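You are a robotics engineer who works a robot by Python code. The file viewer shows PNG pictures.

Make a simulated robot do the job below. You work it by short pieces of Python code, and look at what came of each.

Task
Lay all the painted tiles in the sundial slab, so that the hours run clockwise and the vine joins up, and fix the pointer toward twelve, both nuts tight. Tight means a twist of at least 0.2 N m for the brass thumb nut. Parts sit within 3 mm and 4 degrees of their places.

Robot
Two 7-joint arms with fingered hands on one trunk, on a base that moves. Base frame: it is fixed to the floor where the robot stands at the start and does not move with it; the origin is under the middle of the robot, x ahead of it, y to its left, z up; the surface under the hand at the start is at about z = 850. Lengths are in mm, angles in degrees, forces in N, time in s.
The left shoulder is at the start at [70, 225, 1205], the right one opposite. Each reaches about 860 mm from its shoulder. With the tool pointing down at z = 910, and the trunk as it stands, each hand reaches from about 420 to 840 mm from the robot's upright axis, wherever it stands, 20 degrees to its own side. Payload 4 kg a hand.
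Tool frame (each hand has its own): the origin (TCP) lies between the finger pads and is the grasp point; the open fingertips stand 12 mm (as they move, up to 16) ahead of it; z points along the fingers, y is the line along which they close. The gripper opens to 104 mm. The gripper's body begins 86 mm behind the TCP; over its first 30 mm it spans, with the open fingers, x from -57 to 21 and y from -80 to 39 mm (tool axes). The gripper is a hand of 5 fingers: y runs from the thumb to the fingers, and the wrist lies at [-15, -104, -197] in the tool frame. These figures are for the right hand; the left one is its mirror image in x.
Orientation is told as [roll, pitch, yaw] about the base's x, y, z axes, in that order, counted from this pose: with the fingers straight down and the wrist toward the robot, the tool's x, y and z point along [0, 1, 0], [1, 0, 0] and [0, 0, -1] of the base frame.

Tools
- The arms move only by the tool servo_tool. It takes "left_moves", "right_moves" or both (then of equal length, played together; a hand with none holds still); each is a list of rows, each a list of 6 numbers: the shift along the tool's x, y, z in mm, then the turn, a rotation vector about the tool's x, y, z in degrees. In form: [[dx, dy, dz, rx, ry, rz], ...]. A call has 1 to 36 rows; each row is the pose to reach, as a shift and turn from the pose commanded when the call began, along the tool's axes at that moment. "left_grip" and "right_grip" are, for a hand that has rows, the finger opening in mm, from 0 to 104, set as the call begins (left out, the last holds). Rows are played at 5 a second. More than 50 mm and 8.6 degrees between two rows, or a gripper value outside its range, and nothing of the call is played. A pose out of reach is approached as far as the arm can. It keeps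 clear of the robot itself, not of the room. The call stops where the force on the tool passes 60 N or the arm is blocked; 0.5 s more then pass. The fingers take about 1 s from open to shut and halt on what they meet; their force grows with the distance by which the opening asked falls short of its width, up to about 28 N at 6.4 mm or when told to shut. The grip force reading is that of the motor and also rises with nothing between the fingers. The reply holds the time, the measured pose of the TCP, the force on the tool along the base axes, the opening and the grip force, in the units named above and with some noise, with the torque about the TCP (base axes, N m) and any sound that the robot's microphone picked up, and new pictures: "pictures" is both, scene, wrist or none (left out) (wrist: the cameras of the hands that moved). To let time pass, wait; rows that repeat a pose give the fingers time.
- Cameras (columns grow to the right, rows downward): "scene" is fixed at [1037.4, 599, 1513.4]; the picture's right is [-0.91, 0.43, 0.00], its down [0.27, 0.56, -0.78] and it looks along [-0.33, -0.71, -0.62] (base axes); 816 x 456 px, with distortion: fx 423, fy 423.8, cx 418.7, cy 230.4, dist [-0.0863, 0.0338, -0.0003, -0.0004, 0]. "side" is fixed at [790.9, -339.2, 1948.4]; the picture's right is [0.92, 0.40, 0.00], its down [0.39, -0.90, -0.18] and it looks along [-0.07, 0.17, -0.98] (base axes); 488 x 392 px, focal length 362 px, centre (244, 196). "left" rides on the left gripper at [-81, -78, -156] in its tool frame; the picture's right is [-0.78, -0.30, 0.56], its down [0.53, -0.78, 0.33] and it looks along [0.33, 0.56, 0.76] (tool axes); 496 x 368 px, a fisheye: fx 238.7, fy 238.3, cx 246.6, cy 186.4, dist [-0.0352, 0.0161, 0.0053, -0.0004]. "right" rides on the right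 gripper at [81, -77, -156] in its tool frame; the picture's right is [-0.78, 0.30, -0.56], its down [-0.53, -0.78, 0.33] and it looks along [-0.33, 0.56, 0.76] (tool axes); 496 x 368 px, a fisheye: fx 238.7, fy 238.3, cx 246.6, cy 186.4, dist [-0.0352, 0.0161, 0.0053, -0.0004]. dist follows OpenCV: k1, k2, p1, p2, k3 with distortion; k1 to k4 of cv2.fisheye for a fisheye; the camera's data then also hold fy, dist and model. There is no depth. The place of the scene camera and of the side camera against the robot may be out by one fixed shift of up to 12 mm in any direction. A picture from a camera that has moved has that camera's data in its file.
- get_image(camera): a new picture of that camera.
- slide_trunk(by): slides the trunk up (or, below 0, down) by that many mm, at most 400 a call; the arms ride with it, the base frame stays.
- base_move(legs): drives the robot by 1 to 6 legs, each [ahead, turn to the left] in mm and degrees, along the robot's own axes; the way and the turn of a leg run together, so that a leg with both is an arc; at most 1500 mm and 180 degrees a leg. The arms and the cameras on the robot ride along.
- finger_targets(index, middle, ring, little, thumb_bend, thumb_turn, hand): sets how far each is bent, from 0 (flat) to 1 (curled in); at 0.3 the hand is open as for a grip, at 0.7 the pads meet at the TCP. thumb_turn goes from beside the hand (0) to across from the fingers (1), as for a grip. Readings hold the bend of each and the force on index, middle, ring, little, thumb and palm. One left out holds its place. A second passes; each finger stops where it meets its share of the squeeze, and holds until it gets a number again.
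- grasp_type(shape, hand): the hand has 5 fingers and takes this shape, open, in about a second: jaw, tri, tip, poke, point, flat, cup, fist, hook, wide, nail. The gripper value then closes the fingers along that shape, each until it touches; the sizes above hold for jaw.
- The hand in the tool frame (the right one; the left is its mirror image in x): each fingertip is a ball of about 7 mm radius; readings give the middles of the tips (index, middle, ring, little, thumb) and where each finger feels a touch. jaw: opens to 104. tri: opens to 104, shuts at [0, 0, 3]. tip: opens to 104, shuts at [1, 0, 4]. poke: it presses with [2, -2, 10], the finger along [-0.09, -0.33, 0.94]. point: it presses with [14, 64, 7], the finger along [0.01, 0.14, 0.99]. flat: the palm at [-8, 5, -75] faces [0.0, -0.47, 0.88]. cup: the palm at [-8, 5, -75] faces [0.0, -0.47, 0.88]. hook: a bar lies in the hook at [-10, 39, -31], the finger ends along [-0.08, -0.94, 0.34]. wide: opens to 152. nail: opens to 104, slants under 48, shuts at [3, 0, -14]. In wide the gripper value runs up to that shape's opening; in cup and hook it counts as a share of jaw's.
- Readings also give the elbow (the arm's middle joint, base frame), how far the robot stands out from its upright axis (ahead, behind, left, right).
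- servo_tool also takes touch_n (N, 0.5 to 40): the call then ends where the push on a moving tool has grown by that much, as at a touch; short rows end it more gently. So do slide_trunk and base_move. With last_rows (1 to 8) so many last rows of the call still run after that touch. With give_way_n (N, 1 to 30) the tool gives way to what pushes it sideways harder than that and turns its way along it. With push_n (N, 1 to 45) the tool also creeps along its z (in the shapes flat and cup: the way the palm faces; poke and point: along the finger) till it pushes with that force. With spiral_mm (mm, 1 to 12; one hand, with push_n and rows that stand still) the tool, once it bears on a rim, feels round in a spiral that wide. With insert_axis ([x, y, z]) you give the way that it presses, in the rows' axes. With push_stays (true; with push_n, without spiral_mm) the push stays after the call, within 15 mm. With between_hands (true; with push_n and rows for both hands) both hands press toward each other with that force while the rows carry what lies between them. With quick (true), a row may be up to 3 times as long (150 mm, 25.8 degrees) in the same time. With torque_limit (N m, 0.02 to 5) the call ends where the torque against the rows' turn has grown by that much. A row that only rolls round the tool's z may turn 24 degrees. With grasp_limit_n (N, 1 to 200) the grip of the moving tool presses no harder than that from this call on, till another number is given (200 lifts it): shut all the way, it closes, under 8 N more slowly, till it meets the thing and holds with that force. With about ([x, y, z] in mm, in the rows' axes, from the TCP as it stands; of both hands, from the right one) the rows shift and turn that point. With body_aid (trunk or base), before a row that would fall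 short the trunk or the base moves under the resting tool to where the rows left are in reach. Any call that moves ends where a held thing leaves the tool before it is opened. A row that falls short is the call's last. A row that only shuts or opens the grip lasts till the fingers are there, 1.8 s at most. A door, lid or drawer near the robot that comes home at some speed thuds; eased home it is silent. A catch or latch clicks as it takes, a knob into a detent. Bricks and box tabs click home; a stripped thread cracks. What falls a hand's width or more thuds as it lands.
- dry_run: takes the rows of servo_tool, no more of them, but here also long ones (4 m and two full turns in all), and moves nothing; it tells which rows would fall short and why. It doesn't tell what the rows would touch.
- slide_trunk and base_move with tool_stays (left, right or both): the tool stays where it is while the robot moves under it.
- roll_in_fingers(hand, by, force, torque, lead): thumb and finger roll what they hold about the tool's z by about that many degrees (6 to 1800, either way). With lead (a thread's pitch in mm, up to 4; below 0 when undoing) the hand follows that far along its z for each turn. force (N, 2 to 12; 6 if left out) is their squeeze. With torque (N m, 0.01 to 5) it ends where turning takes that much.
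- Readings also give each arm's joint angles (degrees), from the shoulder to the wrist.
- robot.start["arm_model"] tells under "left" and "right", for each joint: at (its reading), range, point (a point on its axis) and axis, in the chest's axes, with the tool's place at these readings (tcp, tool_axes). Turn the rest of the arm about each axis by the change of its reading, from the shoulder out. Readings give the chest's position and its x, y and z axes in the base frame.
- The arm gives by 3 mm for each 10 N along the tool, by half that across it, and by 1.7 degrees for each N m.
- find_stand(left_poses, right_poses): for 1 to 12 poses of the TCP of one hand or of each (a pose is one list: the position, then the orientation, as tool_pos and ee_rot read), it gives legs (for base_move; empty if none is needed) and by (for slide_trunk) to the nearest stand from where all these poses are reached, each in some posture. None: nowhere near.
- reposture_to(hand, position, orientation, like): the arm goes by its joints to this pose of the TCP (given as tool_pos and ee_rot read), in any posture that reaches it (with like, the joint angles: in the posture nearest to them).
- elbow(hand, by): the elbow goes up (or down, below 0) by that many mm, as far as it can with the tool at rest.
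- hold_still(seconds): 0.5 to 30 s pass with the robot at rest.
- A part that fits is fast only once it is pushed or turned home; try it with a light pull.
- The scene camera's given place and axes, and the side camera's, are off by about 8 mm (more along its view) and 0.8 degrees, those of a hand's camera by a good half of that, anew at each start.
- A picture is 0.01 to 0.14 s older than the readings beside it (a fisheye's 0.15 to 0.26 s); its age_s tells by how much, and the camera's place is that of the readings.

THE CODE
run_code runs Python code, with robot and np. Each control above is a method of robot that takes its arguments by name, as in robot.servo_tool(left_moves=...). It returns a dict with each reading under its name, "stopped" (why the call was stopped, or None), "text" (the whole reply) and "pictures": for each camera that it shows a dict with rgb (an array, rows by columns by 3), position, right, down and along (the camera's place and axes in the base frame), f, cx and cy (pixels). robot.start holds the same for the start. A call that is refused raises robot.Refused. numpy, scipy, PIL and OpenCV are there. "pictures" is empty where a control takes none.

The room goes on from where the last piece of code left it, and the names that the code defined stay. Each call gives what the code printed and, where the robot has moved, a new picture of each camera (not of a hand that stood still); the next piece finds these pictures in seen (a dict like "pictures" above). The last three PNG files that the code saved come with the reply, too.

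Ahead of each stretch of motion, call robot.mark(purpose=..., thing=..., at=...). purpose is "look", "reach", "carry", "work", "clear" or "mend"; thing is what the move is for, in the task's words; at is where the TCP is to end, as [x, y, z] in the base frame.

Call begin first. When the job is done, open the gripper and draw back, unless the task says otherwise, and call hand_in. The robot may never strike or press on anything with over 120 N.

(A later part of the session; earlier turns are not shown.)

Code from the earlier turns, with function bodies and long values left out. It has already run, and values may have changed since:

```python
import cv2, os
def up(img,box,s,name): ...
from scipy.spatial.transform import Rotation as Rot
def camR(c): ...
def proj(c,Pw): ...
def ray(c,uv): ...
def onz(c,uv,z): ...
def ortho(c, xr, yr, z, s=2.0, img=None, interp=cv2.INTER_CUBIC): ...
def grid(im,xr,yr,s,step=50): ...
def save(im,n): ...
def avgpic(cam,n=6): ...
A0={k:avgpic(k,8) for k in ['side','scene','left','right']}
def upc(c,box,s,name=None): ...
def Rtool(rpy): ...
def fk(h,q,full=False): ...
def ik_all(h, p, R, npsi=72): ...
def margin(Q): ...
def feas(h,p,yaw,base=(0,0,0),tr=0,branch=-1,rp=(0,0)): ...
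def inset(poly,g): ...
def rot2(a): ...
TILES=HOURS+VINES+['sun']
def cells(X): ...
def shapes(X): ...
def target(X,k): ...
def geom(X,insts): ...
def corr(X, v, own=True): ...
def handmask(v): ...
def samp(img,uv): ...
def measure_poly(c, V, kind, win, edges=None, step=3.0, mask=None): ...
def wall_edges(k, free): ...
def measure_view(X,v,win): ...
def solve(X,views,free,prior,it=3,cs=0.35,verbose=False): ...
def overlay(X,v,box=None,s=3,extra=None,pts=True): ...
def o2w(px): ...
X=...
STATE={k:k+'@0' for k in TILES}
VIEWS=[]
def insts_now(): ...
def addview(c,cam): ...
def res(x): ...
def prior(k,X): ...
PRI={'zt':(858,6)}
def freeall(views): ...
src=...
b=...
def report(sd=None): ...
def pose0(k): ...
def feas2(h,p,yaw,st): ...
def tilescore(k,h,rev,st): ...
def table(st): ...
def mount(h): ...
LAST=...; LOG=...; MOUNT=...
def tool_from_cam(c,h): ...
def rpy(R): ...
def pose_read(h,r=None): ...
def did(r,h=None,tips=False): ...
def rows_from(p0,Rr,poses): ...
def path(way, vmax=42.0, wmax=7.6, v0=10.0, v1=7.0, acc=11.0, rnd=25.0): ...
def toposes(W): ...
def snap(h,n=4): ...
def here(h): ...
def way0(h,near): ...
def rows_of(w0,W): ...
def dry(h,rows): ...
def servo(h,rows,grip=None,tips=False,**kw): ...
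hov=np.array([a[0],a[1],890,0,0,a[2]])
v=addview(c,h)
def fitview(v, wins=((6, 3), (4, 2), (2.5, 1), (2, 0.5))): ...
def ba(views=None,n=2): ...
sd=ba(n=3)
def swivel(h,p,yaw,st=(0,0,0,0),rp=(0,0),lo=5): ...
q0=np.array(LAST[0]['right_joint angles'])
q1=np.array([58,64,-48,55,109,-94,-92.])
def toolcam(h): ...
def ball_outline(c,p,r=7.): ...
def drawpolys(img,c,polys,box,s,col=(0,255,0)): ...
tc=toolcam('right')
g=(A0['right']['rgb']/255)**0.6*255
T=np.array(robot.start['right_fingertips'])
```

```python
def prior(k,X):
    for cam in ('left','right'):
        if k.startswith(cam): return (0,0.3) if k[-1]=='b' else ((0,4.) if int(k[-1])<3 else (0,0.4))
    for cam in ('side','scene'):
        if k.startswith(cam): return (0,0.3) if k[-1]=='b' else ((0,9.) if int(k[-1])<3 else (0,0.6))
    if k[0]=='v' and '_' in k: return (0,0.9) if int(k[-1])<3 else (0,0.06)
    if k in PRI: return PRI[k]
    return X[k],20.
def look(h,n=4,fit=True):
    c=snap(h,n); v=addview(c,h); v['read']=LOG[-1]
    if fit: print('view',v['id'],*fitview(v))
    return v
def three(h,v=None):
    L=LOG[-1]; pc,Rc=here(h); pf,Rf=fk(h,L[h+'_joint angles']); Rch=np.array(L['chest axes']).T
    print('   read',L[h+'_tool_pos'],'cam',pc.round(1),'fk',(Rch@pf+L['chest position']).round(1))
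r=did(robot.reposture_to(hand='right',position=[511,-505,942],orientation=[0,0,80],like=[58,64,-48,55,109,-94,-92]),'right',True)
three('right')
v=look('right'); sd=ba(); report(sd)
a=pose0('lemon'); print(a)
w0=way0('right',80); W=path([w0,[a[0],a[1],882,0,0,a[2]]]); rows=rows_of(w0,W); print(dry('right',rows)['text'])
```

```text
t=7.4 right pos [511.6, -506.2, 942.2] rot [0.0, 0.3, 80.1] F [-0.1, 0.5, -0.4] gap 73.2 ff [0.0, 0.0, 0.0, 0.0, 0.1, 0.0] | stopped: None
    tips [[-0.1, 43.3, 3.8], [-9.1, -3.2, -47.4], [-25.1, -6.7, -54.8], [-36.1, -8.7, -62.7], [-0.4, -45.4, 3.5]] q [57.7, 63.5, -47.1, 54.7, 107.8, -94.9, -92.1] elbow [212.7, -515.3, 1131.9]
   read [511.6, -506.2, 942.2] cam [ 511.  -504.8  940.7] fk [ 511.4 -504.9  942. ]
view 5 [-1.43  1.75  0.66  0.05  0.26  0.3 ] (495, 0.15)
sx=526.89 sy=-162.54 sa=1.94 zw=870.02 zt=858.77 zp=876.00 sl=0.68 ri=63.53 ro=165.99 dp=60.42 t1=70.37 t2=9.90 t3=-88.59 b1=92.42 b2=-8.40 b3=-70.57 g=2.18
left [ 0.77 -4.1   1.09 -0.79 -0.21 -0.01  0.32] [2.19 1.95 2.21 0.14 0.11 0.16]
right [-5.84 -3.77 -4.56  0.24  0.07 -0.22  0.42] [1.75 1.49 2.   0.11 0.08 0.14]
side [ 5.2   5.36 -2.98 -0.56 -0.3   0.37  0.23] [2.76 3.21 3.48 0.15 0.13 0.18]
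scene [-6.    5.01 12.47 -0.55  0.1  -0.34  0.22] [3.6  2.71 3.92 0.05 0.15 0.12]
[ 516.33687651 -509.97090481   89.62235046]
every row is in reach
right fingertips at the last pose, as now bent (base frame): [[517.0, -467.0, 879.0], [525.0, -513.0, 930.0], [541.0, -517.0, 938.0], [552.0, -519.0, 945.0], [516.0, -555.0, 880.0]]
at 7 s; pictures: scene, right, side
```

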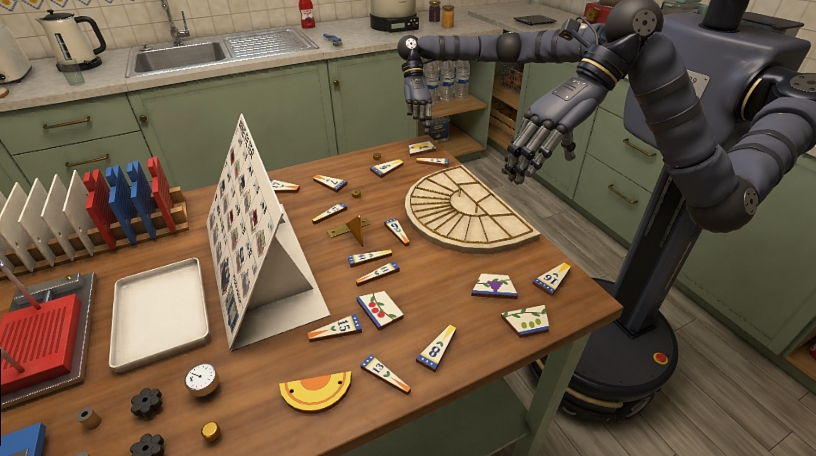

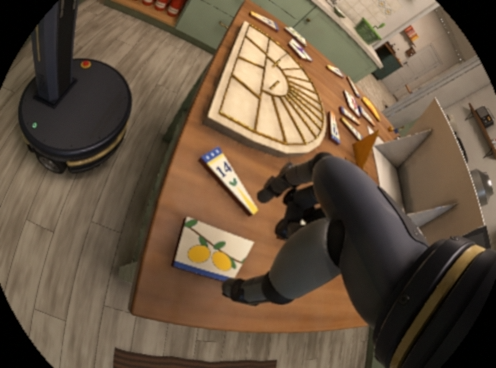

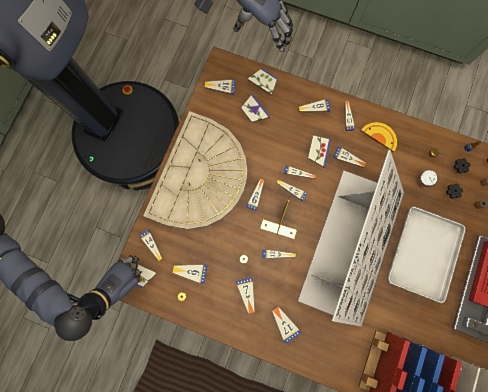

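```python
def tool_fk(h,L):
    pf,Rf=fk(h,L[h+'_joint angles']); b=L['robot x, y, heading']
    Rch=np.array(L['chest axes']).T; U,_,Vt=np.linalg.svd(Rch); Rch=U@Vt
    return Rch@pf+np.array(L['chest position'])-CH0,Rch@Rf
CH0=np.array([0.5,-0.25,0.5])
r=servo('right',rows,tips=True); three('right')
v=look('right'); sd=ba(); report(sd); print(pose0('lemon'))
VIEWS[0]['read']=VIEWS[1]['read']=robot.start; VIEWS[4]['read']=LOG[1]
save(overlay(X,v,(120,100,370,340),5),'a.png')
for u in VIEWS:
    if u['cam']=='right':
        c=corr(X,u); tc=toolcam('right'); R=camR(c).T@camR(tc); p=c['position']-R@tc['position']
        print(u['id'],'ba',p.round(1),'-read',(p-u['read']['right_tool_pos']).round(1),'-cam',(p-tool_from_cam(u,'right')[0]).round(1),'-fk',(p-tool_fk('right',u['read'])[0]).round(1),rpy(R).round(2))
```

```text
t=8.9 right pos [515.7, -509.8, 882.8] rot [0.3, -0.4, 89.6] F [0.3, 0.1, -0.3] gap 73.2 ff [0.0, 0.1, 0.0, 0.0, 0.0, 0.0] | stopped: None
    tips [[-0.1, 43.3, 3.8], [-9.1, -3.2, -47.4], [-25.1, -6.7, -54.8], [-36.1, -8.7, -62.7], [-0.4, -45.4, 3.5]] q [59.0, 54.7, -49.2, 38.6, 102.9, -98.9, -109.6] elbow [250.0, -482.4, 1114.0]
   read [515.7, -509.8, 882.8] cam [ 517.3 -509.   882.3] fk [ 516.4 -509.3  883.5]
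view 6 [-1.91 -0.63  1.36  0.   -0.12  0.04] (410, 0.17)
sx=527.33 sy=-162.45 sa=1.94 zw=871.08 zt=859.83 zp=876.00 sl=0.68 ri=63.35 ro=165.59 dp=60.24 t1=70.17 t2=9.89 t3=-88.37 b1=92.20 b2=-8.35 b3=-70.35 g=2.19
left [ 1.06 -4.64  1.2  -0.79 -0.22 -0.    0.32] [2.14 1.9  2.19 0.14 0.11 0.16]
right [-5.37 -4.64 -3.84  0.24  0.01 -0.22  0.44] [1.7  1.39 1.95 0.11 0.07 0.14]
side [ 5.1   5.27 -1.18 -0.55 -0.29  0.37  0.24] [2.7  3.18 3.31 0.15 0.13 0.18]
scene [-6.    4.21 14.33 -0.55  0.11 -0.34  0.22] [3.59 2.59 3.66 0.05 0.15 0.12]
[ 516.84601376 -508.98493721   89.62346344]
1 ba [ 462.2 -347.  1164.3] -read [0.7 1.6 1. ] -cam [-0.2  0.2  0.2] -fk [1.4 0.9 0.6] [-0.06  0.09  0.15]
4 ba [ 499.8 -470.9  998.8] -read [ 1.8  2.2 -1.1] -cam [0.  0.6 0.6] -fk [ 2.2  0.4 -1.2] [-0.02 -0.26 55.01]
5 ba [ 511.8 -505.2  940.9] -read [ 0.2  1.  -1.3] -cam [ 0.8 -0.4  0.2] -fk [ 1.  -0.6 -0.6] [-0.02  0.13 80.  ]
6 ba [ 516.6 -508.9  881.4] -read [ 0.9  0.9 -1.4] -cam [-0.8 -0.  -1. ] -fk [ 0.7  0.2 -1.7] [ 0.16 -0.36 89.73]
at 9 s; pictures: scene, right, side, a.png
```

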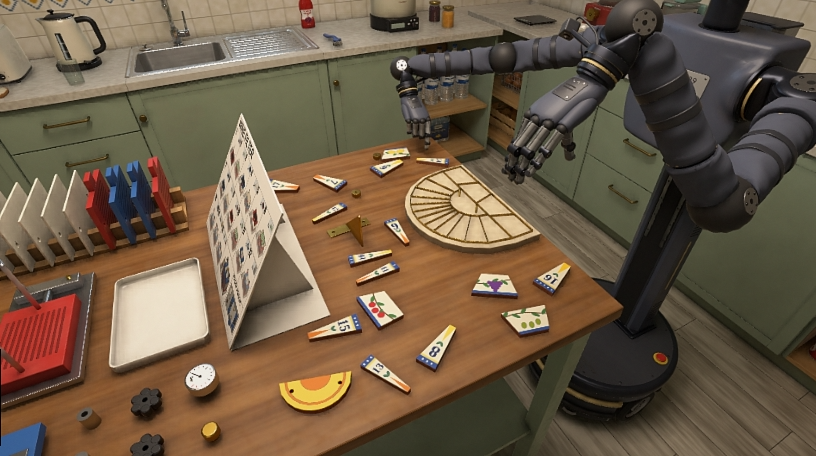

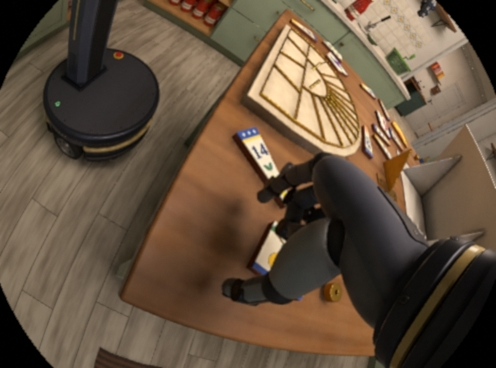

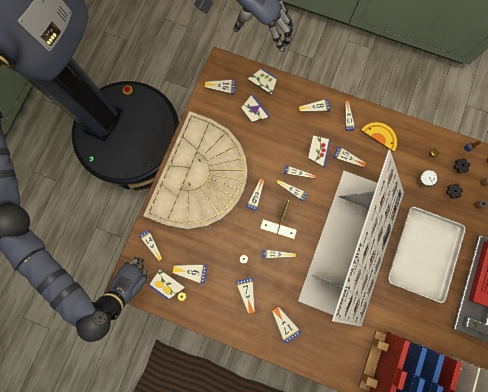

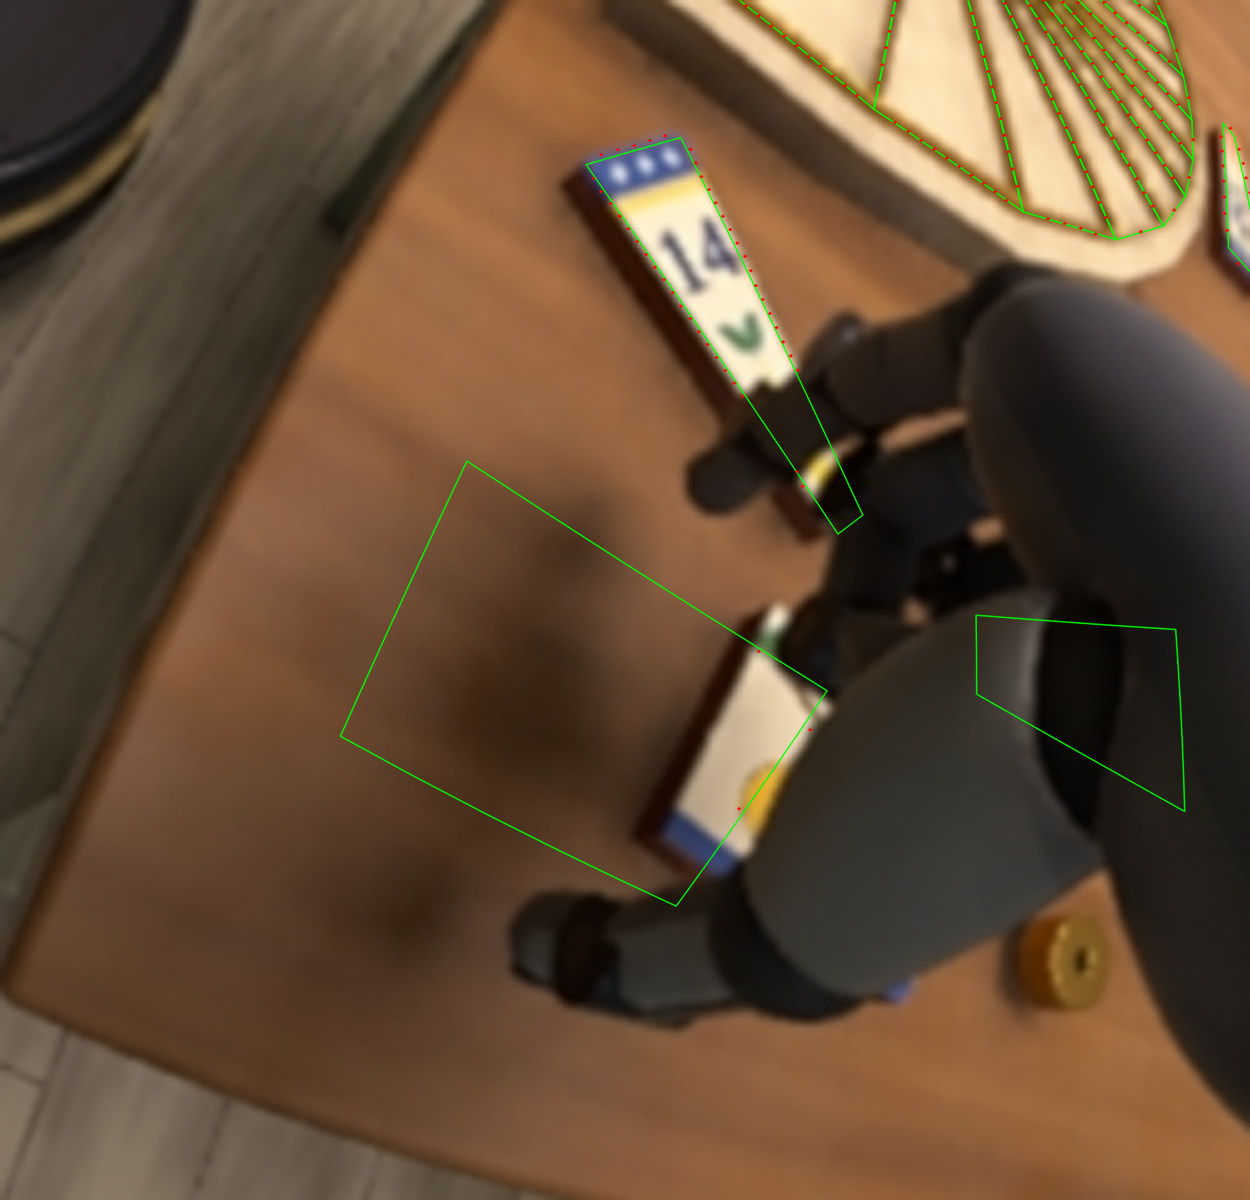

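```python
src=src.replace("X['zt'] if st=='0' else X['zp']","X['zt'] if st[0]=='0' else X['zp']"); open('vis.py','w').write(src); exec(src)
def insts_now(): return [s for s in STATE.values() if s]+['cell:'+k for k in TILES if not (STATE[k] and '@1' in STATE[k])]
S1={k:avgpic(k,3) for k in ['side','scene']}
xr=(420,800); yr=(-620,-330); ims=[]
for k,vv in (('side',VIEWS[2]),('scene',VIEWS[3])):
    c=corr(X,vv); ims.append(grid(np.clip(ortho(c,xr,yr,X['zt'],2.4,img=S1[k]['rgb']),0,255),xr,yr,2.4))
save(np.concatenate(ims,1),'a.png')
d=np.abs(S1['side']['rgb']-A0['side']['rgb']); save(upc(d*3,(0,0,488,392),2),'b.png')
d=np.abs(S1['scene']['rgb']-A0['scene']['rgb']); save(upc(d*3,(0,0,816,456),1.6),'c.png')
print(LAST[0]['text'][-400:])
```

```text
joint angles: [59.0, 54.7, -49.2, 38.6, 102.9, -98.9, -109.6]
right_elbow: [250.0, -482.4, 1114.0]
right joints allow a turn about the tool's z of: [290.0, -30.0]
trunk travel left (down, up): [-700.0, 240.0]
robot x, y, heading: [-0.1, 0.4, 0.1]
stands out: [695.0, 270.0, 386.0, 676.0]
chest position: [0.5, 0.2, 1206.1]
chest axes: [[1.0, 0.0, -0.0002], [0.0, 1.0, 0.0001], [0.0002, -0.0001, 1.0]]
at 9 s; pictures: a.png, b.png, c.png
```

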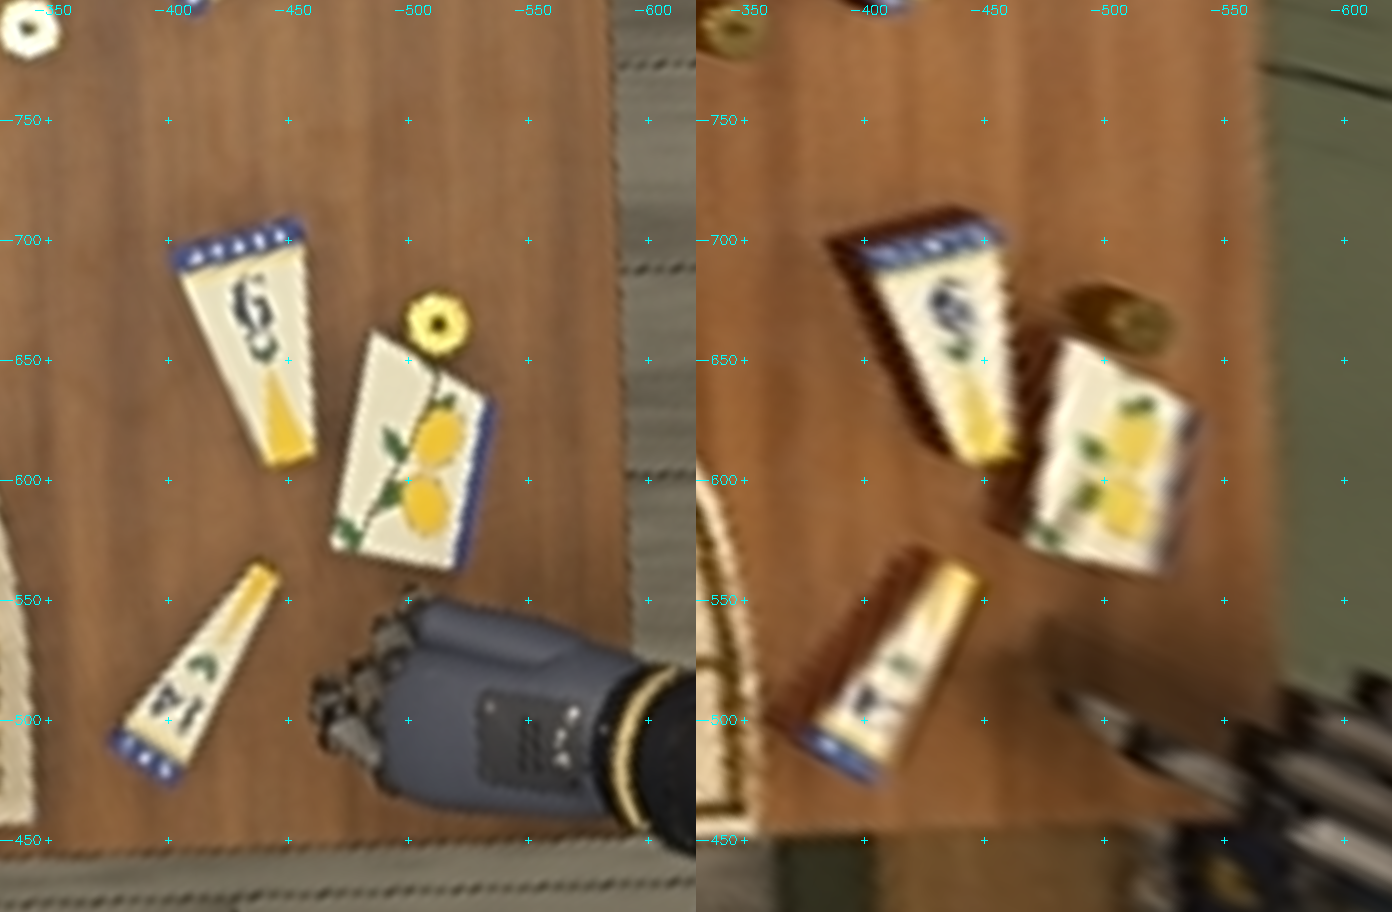

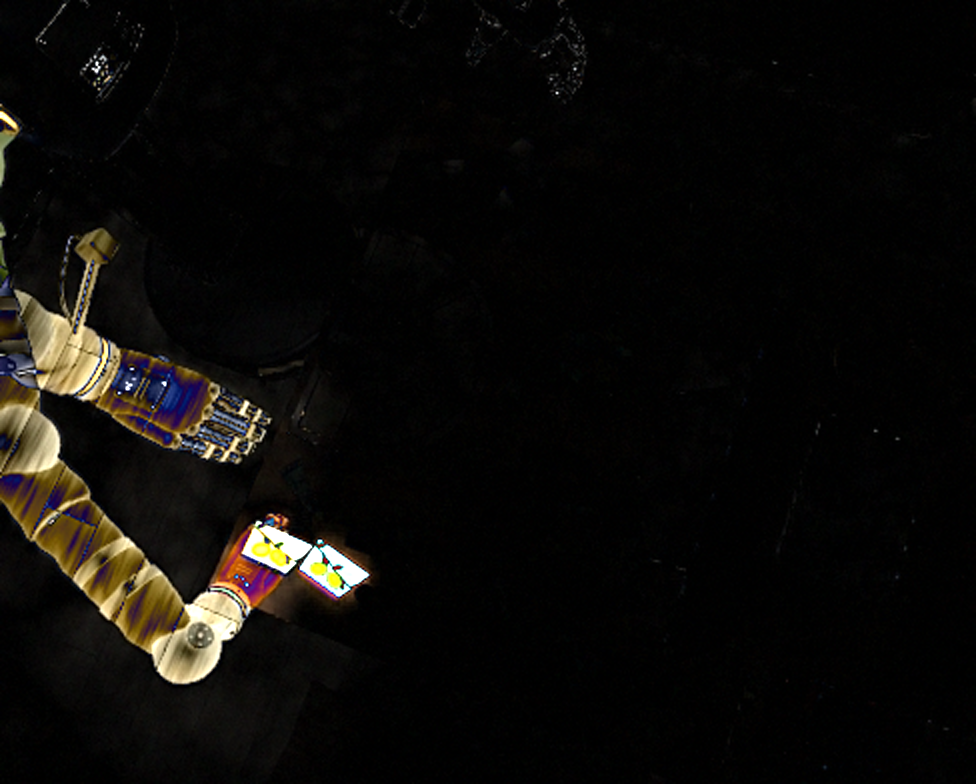

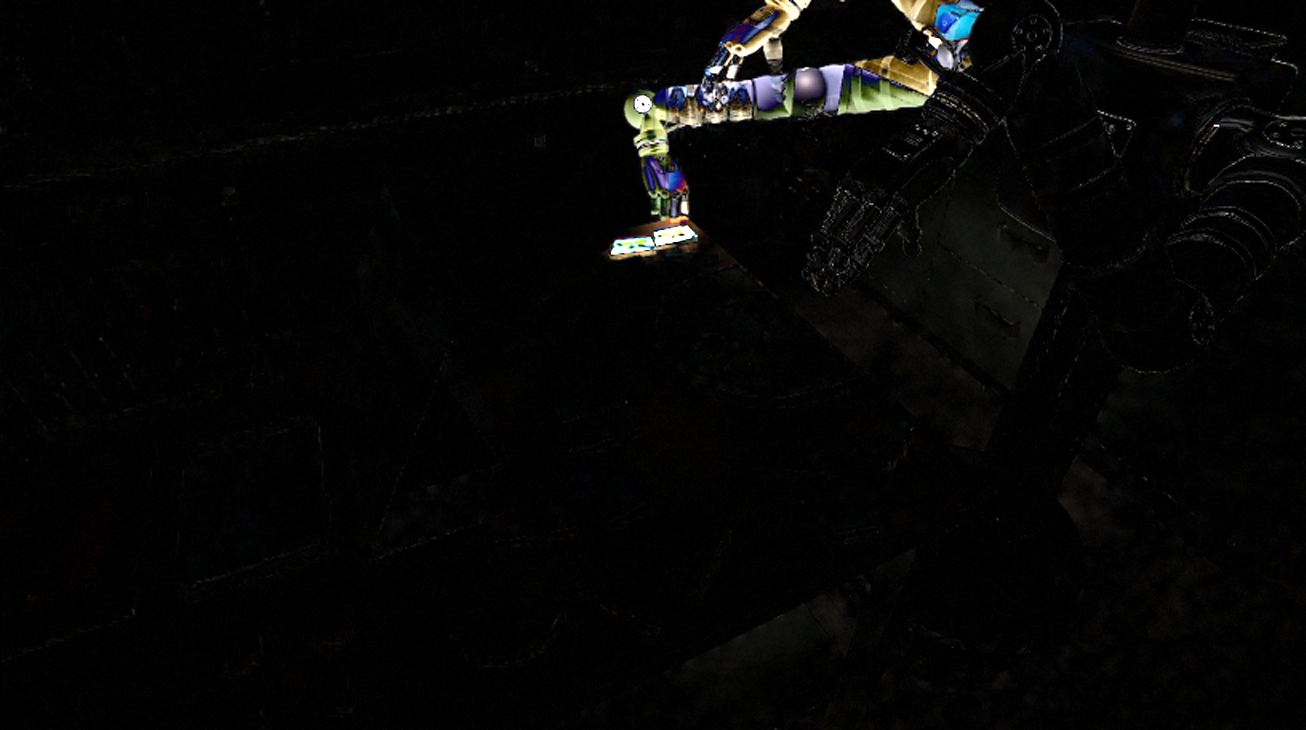

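```python
v=VIEWS[-1]; STATE['lemon']='lemon@0b'; v['insts']=insts_now()
X['lemon@0bx'],X['lemon@0by'],X['lemon@0ba']=609.,-502.,79.
for k in ['side','scene']: u=addview(S1[k],k)
for win,cs in ((3,2),(2,1),(1.5,.4)):
    for u in VIEWS[-3:]: measure_view(X,u,win)
    solve(X,VIEWS[-3:],['lemon@0b'+s for s in 'xya'],prior,3,cs)
def pose0(k): return np.array([X[STATE[k]+s] for s in 'xya'])
sd=ba(); report(sd); print(pose0('lemon'),pose0('14'),pose0('6'))
def prof(c,A,B,ts,zs):
    Pw=A[None,None]+(B-A)[None,None]*ts[None,:,None]+zs[:,None,None]*np.array([0,0,1.])
    return samp(c['rgb'].astype(np.float32),proj(c,Pw)).mean(1)
import matplotlib; matplotlib.use('Agg'); import matplotlib.pyplot as plt
zs=np.arange(5,-16,-0.25); fig,ax=plt.subplots(1,3,figsize=(15,5))
V=geom(X,['14@0'])['14@0']; c=corr(X,v)
ax[0].plot(zs,prof(c,V[3],V[0],np.linspace(0.2,0.5,10),zs)); ax[0].grid()
c=corr(X,VIEWS[3]); V=geom(X,['15@0','olive@0'])
ax[1].plot(zs,prof(c,V['15@0'][1],V['15@0'][2],np.linspace(0.3,0.8,10),zs)); ax[1].grid()
V=geom(X,['cell:cherry'])['cell:cherry']; c=corr(X,v); zs2=np.arange(8,-8,-0.25)
ax[2].plot(zs2,prof(c,V[2],V[3],np.linspace(0.3,0.7,10),zs2)); ax[2].grid()
plt.tight_layout(); plt.savefig('a.png',dpi=80)
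a=pose0('14'); b=target(X,'14')
w0=way0('right',90); hov=[a[0],a[1],882,0,0,a[2]]
W=path([w0,[(w0[0]+a[0])/2,(w0[1]+a[1])/2,897,0,0,(w0[5]+a[2])/2],hov],rnd=100); print(len(W)); 
W2=np.array([[a[0],a[1],860,0,0,a[2]],[a[0],a[1],930,0,0,a[2]],[(a[0]+b[0])/2,(a[1]+b[1])/2,930,0,0,(a[2]+b[2])/2],[b[0],b[1],920,0,0,b[2]],[b[0],b[1],874,0,0,b[2]]])
print(dry('right',rows_of(w0,np.r_[W,W2]))['text'])
```

```text
sx=527.37 sy=-162.39 sa=1.94 zw=870.97 zt=859.77 zp=876.00 sl=0.68 ri=63.37 ro=165.56 dp=60.29 t1=70.17 t2=10.01 t3=-88.33 b1=92.27 b2=-8.34 b3=-70.28 g=2.20
left [ 0.94 -4.78  1.18 -0.82 -0.22  0.02  0.33] [2.13 1.89 2.18 0.13 0.11 0.15]
right [-5.39 -4.59 -3.75  0.25  0.01 -0.22  0.44] [1.69 1.38 1.94 0.11 0.07 0.14]
side [ 4.77  4.99 -1.23 -0.56 -0.28  0.38  0.24] [2.18 2.59 3.29 0.12 0.1  0.18]
scene [-5.83  4.41 14.26 -0.55  0.1  -0.34  0.23] [3.54 2.53 3.61 0.04 0.15 0.12]
[ 606.07208747 -503.60706647   79.42382823] [ 521.91132732 -415.01441881  146.94811846] [ 655.61139086 -439.41156438   14.28213928]
Traceback (most recent call last):
  File "code17", line 13, in <module>
    import matplotlib; matplotlib.use('Agg'); import matplotlib.pyplot as plt
    ^^^^^^^^^^^^^^^^^
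ModuleNotFoundError: No module named 'matplotlib'
at 9 s; pictures: none, as the robot has not moved
```

```python
zs=np.arange(3,-14,-1.)
V=geom(X,['14@0'])['14@0']; c=corr(X,v); print(zs)
print(prof(c,V[3],V[0],np.linspace(0.2,0.5,10),zs)[:,0].round())
c=corr(X,VIEWS[3]); V=geom(X,['15@0'])['15@0']
print(prof(c,V[1],V[2],np.linspace(0.3,0.8,10),zs)[:,0].round(),prof(c,V[3],V[0],np.linspace(0.3,0.8,10),zs)[:,0].round())
V=geom(X,['cell:cherry'])['cell:cherry']; c=corr(X,v); zs2=np.arange(7,-8,-1.); print(zs2)
print(prof(c,V[2],V[3],np.linspace(0.3,0.7,10),zs2)[:,2].round())
a=pose0('14'); b=target(X,'14')
w0=way0('right',90); hov=[a[0],a[1],882,0,0,a[2]]
W=path([w0,[(w0[0]+a[0])/2,(w0[1]+a[1])/2,897,0,0,(w0[5]+a[2])/2],hov],rnd=100); print(len(W)); 
W2=np.array([[a[0],a[1],860,0,0,a[2]],[a[0],a[1],930,0,0,a[2]],[(a[0]+b[0])/2,(a[1]+b[1])/2,930,0,0,(a[2]+b[2])/2],[b[0],b[1],920,0,0,b[2]],[b[0],b[1],874,0,0,b[2]]])
r=dry('right',rows_of(w0,np.r_[W,W2])); print(r['text']); print(r.keys())
```

```text
[  3.   2.   1.   0.  -1.  -2.  -3.  -4.  -5.  -6.  -7.  -8.  -9. -10. -11. -12. -13.]
[246. 247. 228. 185. 131.  83.  55.  47.  49.  50.  49.  47.  48.  57.  75.  93. 107.]
[244. 243. 221. 180. 131.  88.  60.  49.  49.  51.  52.  53.  56.  63.  74.  88. 100.] [115. 134. 165. 202. 231. 245. 248. 243. 238. 232. 221. 206. 192. 183. 180. 181. 186.]
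[ 7.  6.  5.  4.  3.  2.  1.  0. -1. -2. -3. -4. -5. -6. -7.]
[178. 174. 164. 145. 115.  78.  46.  28.  34.  62. 104. 139. 160. 168. 168.]
11
every row is in reach
right fingertips at the last pose, as now bent (base frame): [[668.0, -233.0, 870.0], [623.0, -220.0, 921.0], [612.0, -233.0, 929.0], [607.0, -242.0, 936.0], [589.0, -194.0, 871.0]]
dict_keys(['stopped', 'text', 'every row is in reach', 'right fingertips at the last pose, as now bent (base frame)', 'pictures'])
at 9 s; pictures: scene, side
```

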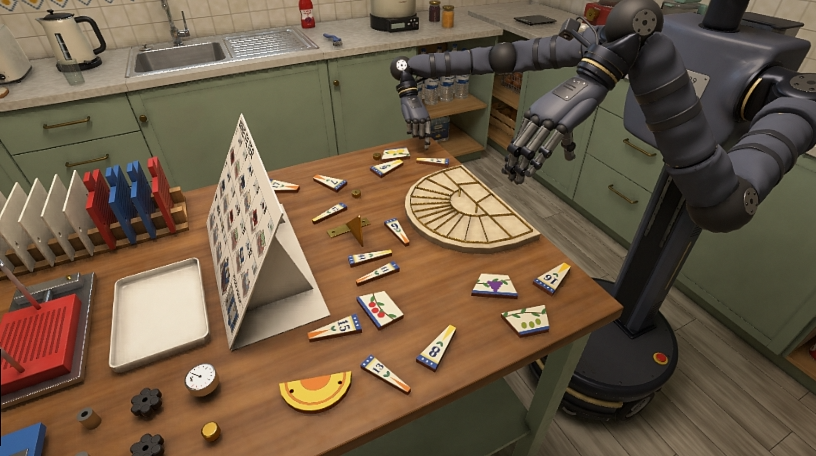

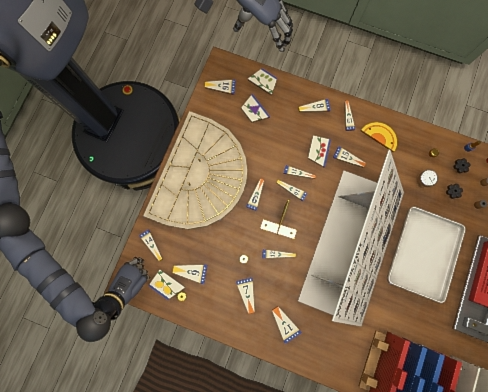

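```python
robot.mark(purpose='reach',thing='hour tile 14',at=[float(a[0]),float(a[1]),862.])
r=servo('right',rows_of(w0,W),grip=104,tips=True); three('right')
v=look('right'); sd=ba(); report(sd); print(pose0('14'))
def tool_ba(v):
    c=corr(X,v); tc=toolcam(v['cam']); R=camR(c).T@camR(tc); return c['position']-R@tc['position'],R
def tipballs(v):
    p,R=tool_ba(v); T=np.array(v['read'][v['cam']+'_fingertips']); c=corr(X,v)
    return [ball_outline(c,p+R@T[0],6.5),ball_outline(c,p+R@T[4],7.6)]
p,R=tool_ba(v); print(p,rpy(R))
save(overlay(X,v,(140,120,350,340),5,extra=tipballs(v)),'a.png')
```

```text
t=11.7 right pos [521.2, -416.5, 882.3] rot [-0.2, 0.4, 146.7] F [-0.2, -0.1, 0.3] gap 98.4 ff [0.0, 0.0, 0.1, 0.1, 0.0, 0.1] | stopped: None
    tips [[-0.8, 58.3, 2.8], [-9.1, -3.2, -47.4], [-25.1, -6.7, -54.8], [-36.1, -8.7, -62.7], [0.0, -59.4, 2.3]] q [67.1, 42.9, -64.8, 44.8, 92.6, -115.1, -144.1] elbow [307.0, -436.3, 1115.5]
   read [521.2, -416.5, 882.3] cam [ 521.4 -416.1  882. ] fk [ 520.4 -416.3  883.5]
view 9 [ 0.17 -2.05  1.52 -0.59 -0.08 -0.02] (133, 0.29)
sx=527.42 sy=-163.03 sa=1.99 zw=871.57 zt=860.41 zp=876.00 sl=0.68 ri=63.30 ro=165.36 dp=60.16 t1=70.16 t2=10.02 t3=-88.20 b1=92.19 b2=-8.29 b3=-70.18 g=2.19
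left [ 1.58 -5.19  0.82 -0.84 -0.22 -0.01  0.32] [2.05 1.8  2.14 0.13 0.11 0.15]
right [-4.78 -4.23 -3.38  0.28 -0.04 -0.25  0.44] [1.53 1.13 1.88 0.1  0.07 0.14]
side [ 4.59  5.86 -0.31 -0.53 -0.29  0.34  0.24] [2.13 2.54 3.16 0.12 0.1  0.17]
scene [-5.2   3.52 15.64 -0.55  0.06 -0.36  0.22] [3.45 2.45 3.43 0.04 0.14 0.11]
[ 522.01245671 -415.1920845   146.97179579]
[ 521.55443888 -416.0391451   881.10623456] [ -0.09250109   0.28594281 146.92452272]
at 12 s; pictures: scene, right, side, a.png
```

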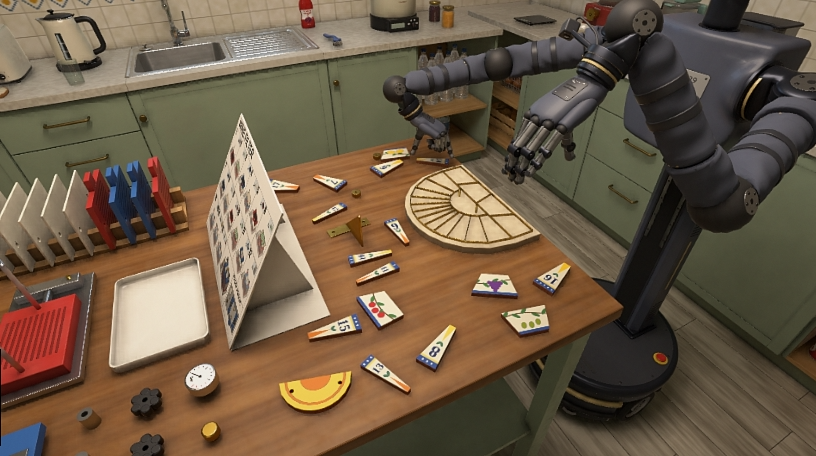

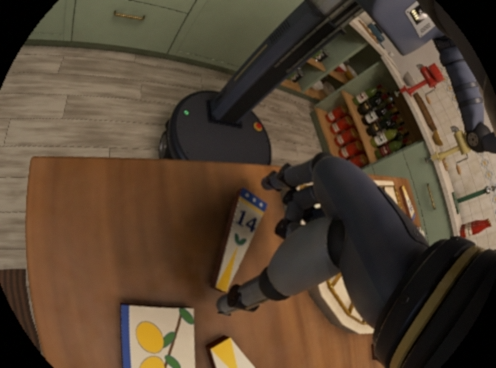

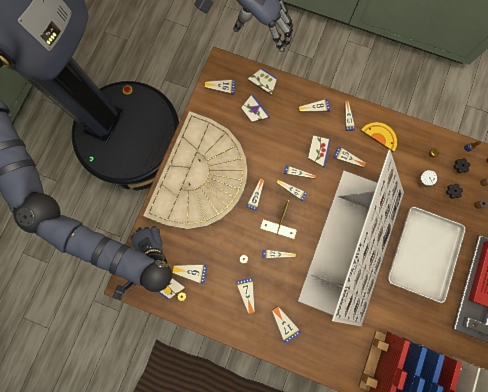

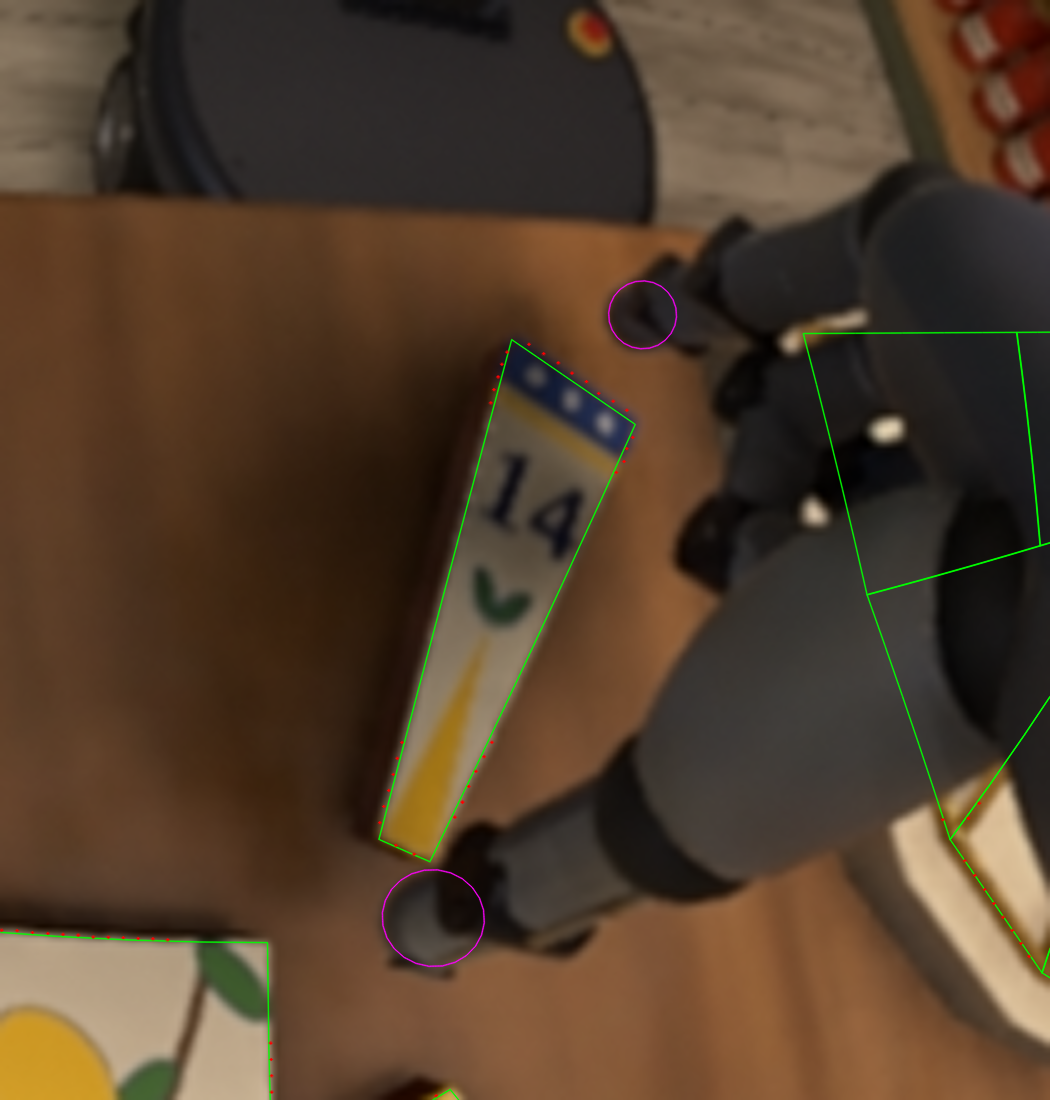

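```python
print({k:v_ for k,v_ in LAST[0].items() if k.startswith('right')}); print(LOG[0]['right_bend'],LOG[0]['right_finger_gap'])
src3=r'''
def handmask(v):
    H,W=v['rgb'].shape[:2]; h=v['cam']
    if h in('left','right') and v['id']>3:
        m=np.zeros((H,W),np.uint8); f=lambda P_:np.round(np.array(P_,float)*([-1,1] if h=='left' else 1)+([493.2,0] if h=='left' else 0)+MOFF[h]).astype(np.int32)
        cv2.fillPoly(m,[f([(312,160),(322,152),(345,158),(375,185),(430,243),(500,232),(500,370),(372,370),(374,325),(340,272),(310,289),(290,300),(268,287),(266,268),(283,240),(275,234),(276,222),(284,215),(284,195),(300,183),(312,180)])],1)
        T=np.array(v['read'][h+'_fingertips']); tc=toolcam(h); a,b=proj(tc,T[[0,4]]); I=lambda p:tuple(int(round(x)) for x in p)
        k1=f((318,168)); k2=f((280,285))
        cv2.circle(m,I(a),7,1,-1); cv2.line(m,I(a+(k1-a)*0.2),I(k1),1,16); cv2.line(m,I(a+(k1-a)*0.45+[0,-3]),I(k1),1,20)
        cv2.circle(m,I(b),10,1,-1); cv2.line(m,I(b+(k2-b)*0.3),I(k2),1,26)
        return cv2.dilate(m,np.ones((5,5),np.uint8))>0
    im=cv2.GaussianBlur(v['rgb'].astype(np.float32),(0,0),0.8); mx=im.max(2)
    m=((im[...,0]-im[...,2]<0.2*im[...,0]+4)&(im[...,2]-im[...,0]<0.33*im[...,2])&(mx<150))|(mx<30)
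    m=cv2.morphologyEx(m.astype(np.uint8),cv2.MORPH_OPEN,np.ones((5,5),np.uint8))
    return cv2.dilate(m,np.ones((7,7),np.uint8))>0
'''
exec(src3); MOFF={'right':np.array([0,0.]),'left':np.array([0,0.])}
src=src.replace("thr=12\n","thr=6\n").replace("w=np.clip(b_/(3*thr),0.3,1)","w=np.clip(b_/(5*thr if kind=='tile' else 3*thr),0.3,1)")
i0=src.index('def handmask'); i1=src.index('def samp'); src=src[:i0]+src3.lstrip('\n')+src[i1:]
open('vis.py','w').write(src); exec(src)
for u in VIEWS: u.pop('mask',None)
sd=ba(n=3); report(sd); print([u['rms'] for u in VIEWS]); v=VIEWS[-1]; print(pose0('14'),tool_ba(v)[0],rpy(tool_ba(v)[1]))
im=overlay(X,v,(100,120,350,368),4.5,extra=tipballs(v)); m=cv2.resize(v['mask'][120:368,100:350].astype(np.uint8),im.shape[1::-1],interpolation=cv2.INTER_NEAREST); im[m>0,2]=120
save(im,'a.png')
```

```text
{'right_tool_pos': [521.2, -416.5, 882.3], 'right_ee_rot': [-0.2, 0.4, 146.7], 'right_ft_force': [-0.2, -0.1, 0.3], 'right_moment': [0.01, -0.03, -0.03], 'right_finger_gap': 98.4, 'right_grip_force': 0.0, 'right_shape': 'tip', 'right_bend': [0.3, 0.93, 0.95, 0.96, 0.33, 0.97], 'right_finger forces': [0.0, 0.0, 0.1, 0.1, 0.0, 0.1], 'right_fingertips': [[-0.8, 58.3, 2.8], [-9.1, -3.2, -47.4], [-25.1, -6.7, -54.8], [-36.1, -8.7, -62.7], [0.0, -59.4, 2.3]], 'right_joint angles': [67.1, 42.9, -64.8, 44.8, 92.6, -115.1, -144.1], 'right_elbow': [307.0, -436.3, 1115.5], "right joints allow a turn about the tool's z of": [300.0, -30.0]}
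[0.31, 0.9, 0.92, 0.92, 0.3, 0.97] 103.3
sx=527.48 sy=-163.17 sa=1.99 zw=871.66 zt=860.52 zp=876.00 sl=0.68 ri=63.36 ro=165.33 dp=60.12 t1=70.17 t2=10.01 t3=-88.18 b1=92.15 b2=-8.26 b3=-70.17 g=2.18
left [ 1.68 -5.35  0.77 -0.85 -0.23 -0.01  0.32] [2.05 1.8  2.14 0.13 0.11 0.15]
right [-4.73 -4.11 -3.31  0.29 -0.03 -0.24  0.44] [1.53 1.12 1.88 0.1  0.07 0.13]
side [ 4.76  5.9  -0.28 -0.53 -0.29  0.33  0.21] [2.09 2.46 3.16 0.11 0.1  0.17]
scene [-5.28  3.38 15.85 -0.55  0.06 -0.37  0.22] [3.43 2.44 3.41 0.04 0.14 0.11]
[(582, 0.15), (628, 0.21), (563, 0.14), (669, 0.1), (554, 0.12), (527, 0.16), (442, 0.14), (563, 0.13), (671, 0.1), (197, 0.16)]
[ 522.07737932 -415.29579844  147.03470076] [ 521.54685579 -416.03708812  881.10901583] [ -0.08491851   0.28678893 146.91480379]
at 12 s; pictures: a.png
```

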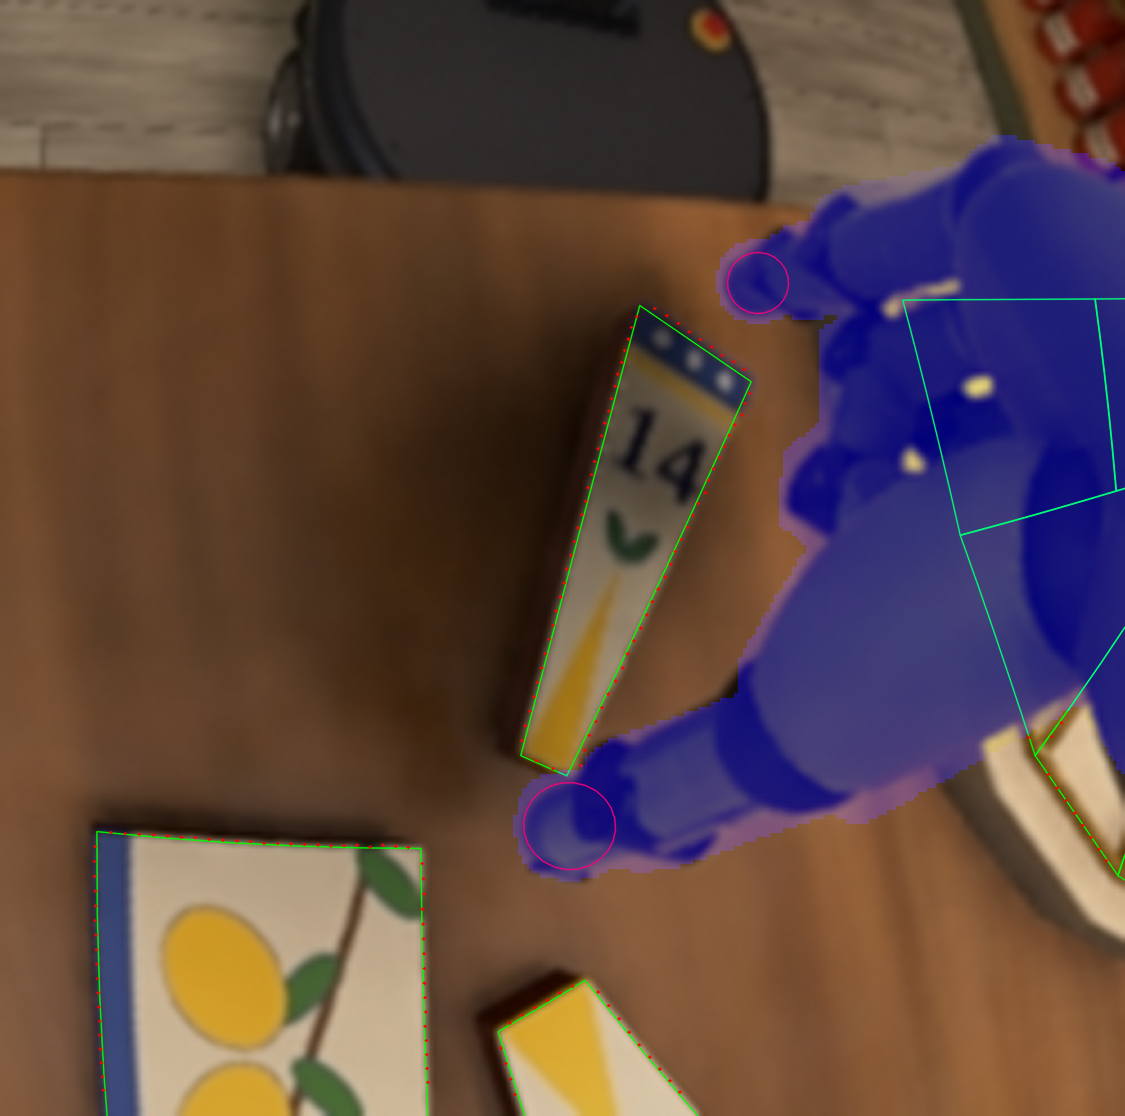

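```python
def rel_rows(v,poses):
    p,R=tool_ba(v); return rows_from(p,R,poses)
def grasp_pose(k,yaw,tips,z,off=0.):
    a=pose0(k); R=Rtool([0,0,yaw]); m=0.5*(np.array(tips[0])+np.array(tips[4])); m[1]+=0.5; m[2]=0
    return np.array([a[0],a[1],z])-R@m+R[:,0]*off,R
pg,Rg=grasp_pose('14',pose0('14')[2],LAST[0]['right_fingertips'],861.5); print(pg)
rows=rel_rows(v,[(np.r_[pg[:2],z],Rg) for z in (877,872,867.5,864.5,862.5,861.5,860.5,859.5,858.5,857.5)])
print(np.round(rows,2)[[0,-1]]); print(dry('right',rows)['text'])
r=servo('right',rows,touch_n=2.0,tips=True); three('right'); print(r['text'][:300])
v=look('right'); sd=ba(); report(sd); print(pose0('14'),tool_ba(v)[0],rpy(tool_ba(v)[1]))
save(overlay(X,v,(140,120,350,340),5,extra=tipballs(v)),'a.png')
```

```text
[ 521.81777691 -415.60419199  861.5       ]
[[-0.5   0.03  4.11 -0.29  0.08 -0.12]
 [-0.47  0.13 23.61 -0.29  0.08 -0.12]]
every row is in reach
right fingertips at the last pose, as now bent (base frame): [[473.0, -384.0, 856.0], [529.0, -410.0, 906.0], [541.0, -398.0, 914.0], [548.0, -390.0, 921.0], [572.0, -448.0, 857.0]]
t=14.0 right pos [522.0, -415.3, 859.0] rot [-0.1, -0.2, 146.7] F [0.4, 0.2, 1.2] gap 98.5 ff [0.5, 0.0, 0.0, 0.0, 0.5, 0.0] | stopped: None
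    tips [[-0.8, 58.3, 2.8], [-9.1, -3.2, -47.4], [-25.1, -6.7, -54.8], [-36.1, -8.7, -62.7], [0.0, -59.4, 2.3]] q [65.9, 40.5, -65.3, 40.1, 91.3, -113.5, -147.0] elbow [312.3, -427.5, 1107.9]
   read [522.0, -415.3, 859.0] cam [ 523.7 -415.3  858.2] fk [ 521.  -415.5  859.9]
t: 14.0
left_tool_pos: [619.5, 145.1, 1172.5]
left_ee_rot: [0.1, 0.0, 0.0]
left_ft_force: [-0.6, 0.0, 0.9]
left_moment: [0.03, 0.02, -0.03]
left_finger_gap: 103.3
left_grip_force: 0.0
left_shape: jaw
left_bend: [0.3, 0.3, 0.3, 0.3, 0.3, 0.97]
left_finger forces: [0.1, 0.0, 0.1, 0.0, 0.0, 0.0]
left_f
view 10 [ 0.33 -1.34  0.58  0.12 -0.05  0.1 ] (186, 0.21)
sx=527.87 sy=-163.17 sa=1.99 zw=871.93 zt=860.78 zp=876.00 sl=0.68 ri=63.32 ro=165.21 dp=60.02 t1=70.16 t2=9.99 t3=-88.11 b1=92.09 b2=-8.25 b3=-70.12 g=2.13
left [ 1.76 -5.71  0.99 -0.85 -0.23 -0.01  0.3 ] [2.01 1.78 2.13 0.13 0.11 0.15]
right [-4.29 -4.37 -2.93  0.3  -0.04 -0.24  0.43] [1.5  1.06 1.86 0.1  0.07 0.13]
side [ 4.96  5.96  0.31 -0.53 -0.29  0.33  0.19] [2.07 2.45 3.1  0.11 0.1  0.17]
scene [-5.57  3.22 16.37 -0.55  0.07 -0.37  0.2 ] [3.41 2.4  3.31 0.04 0.14 0.11]
[ 522.56775582 -415.15225212  147.05128099] [ 522.67008106 -414.93714366  858.21135571] [ -0.0450978   -0.18166424 146.74042672]
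at 14 s; pictures: scene, right, side, a.png
```

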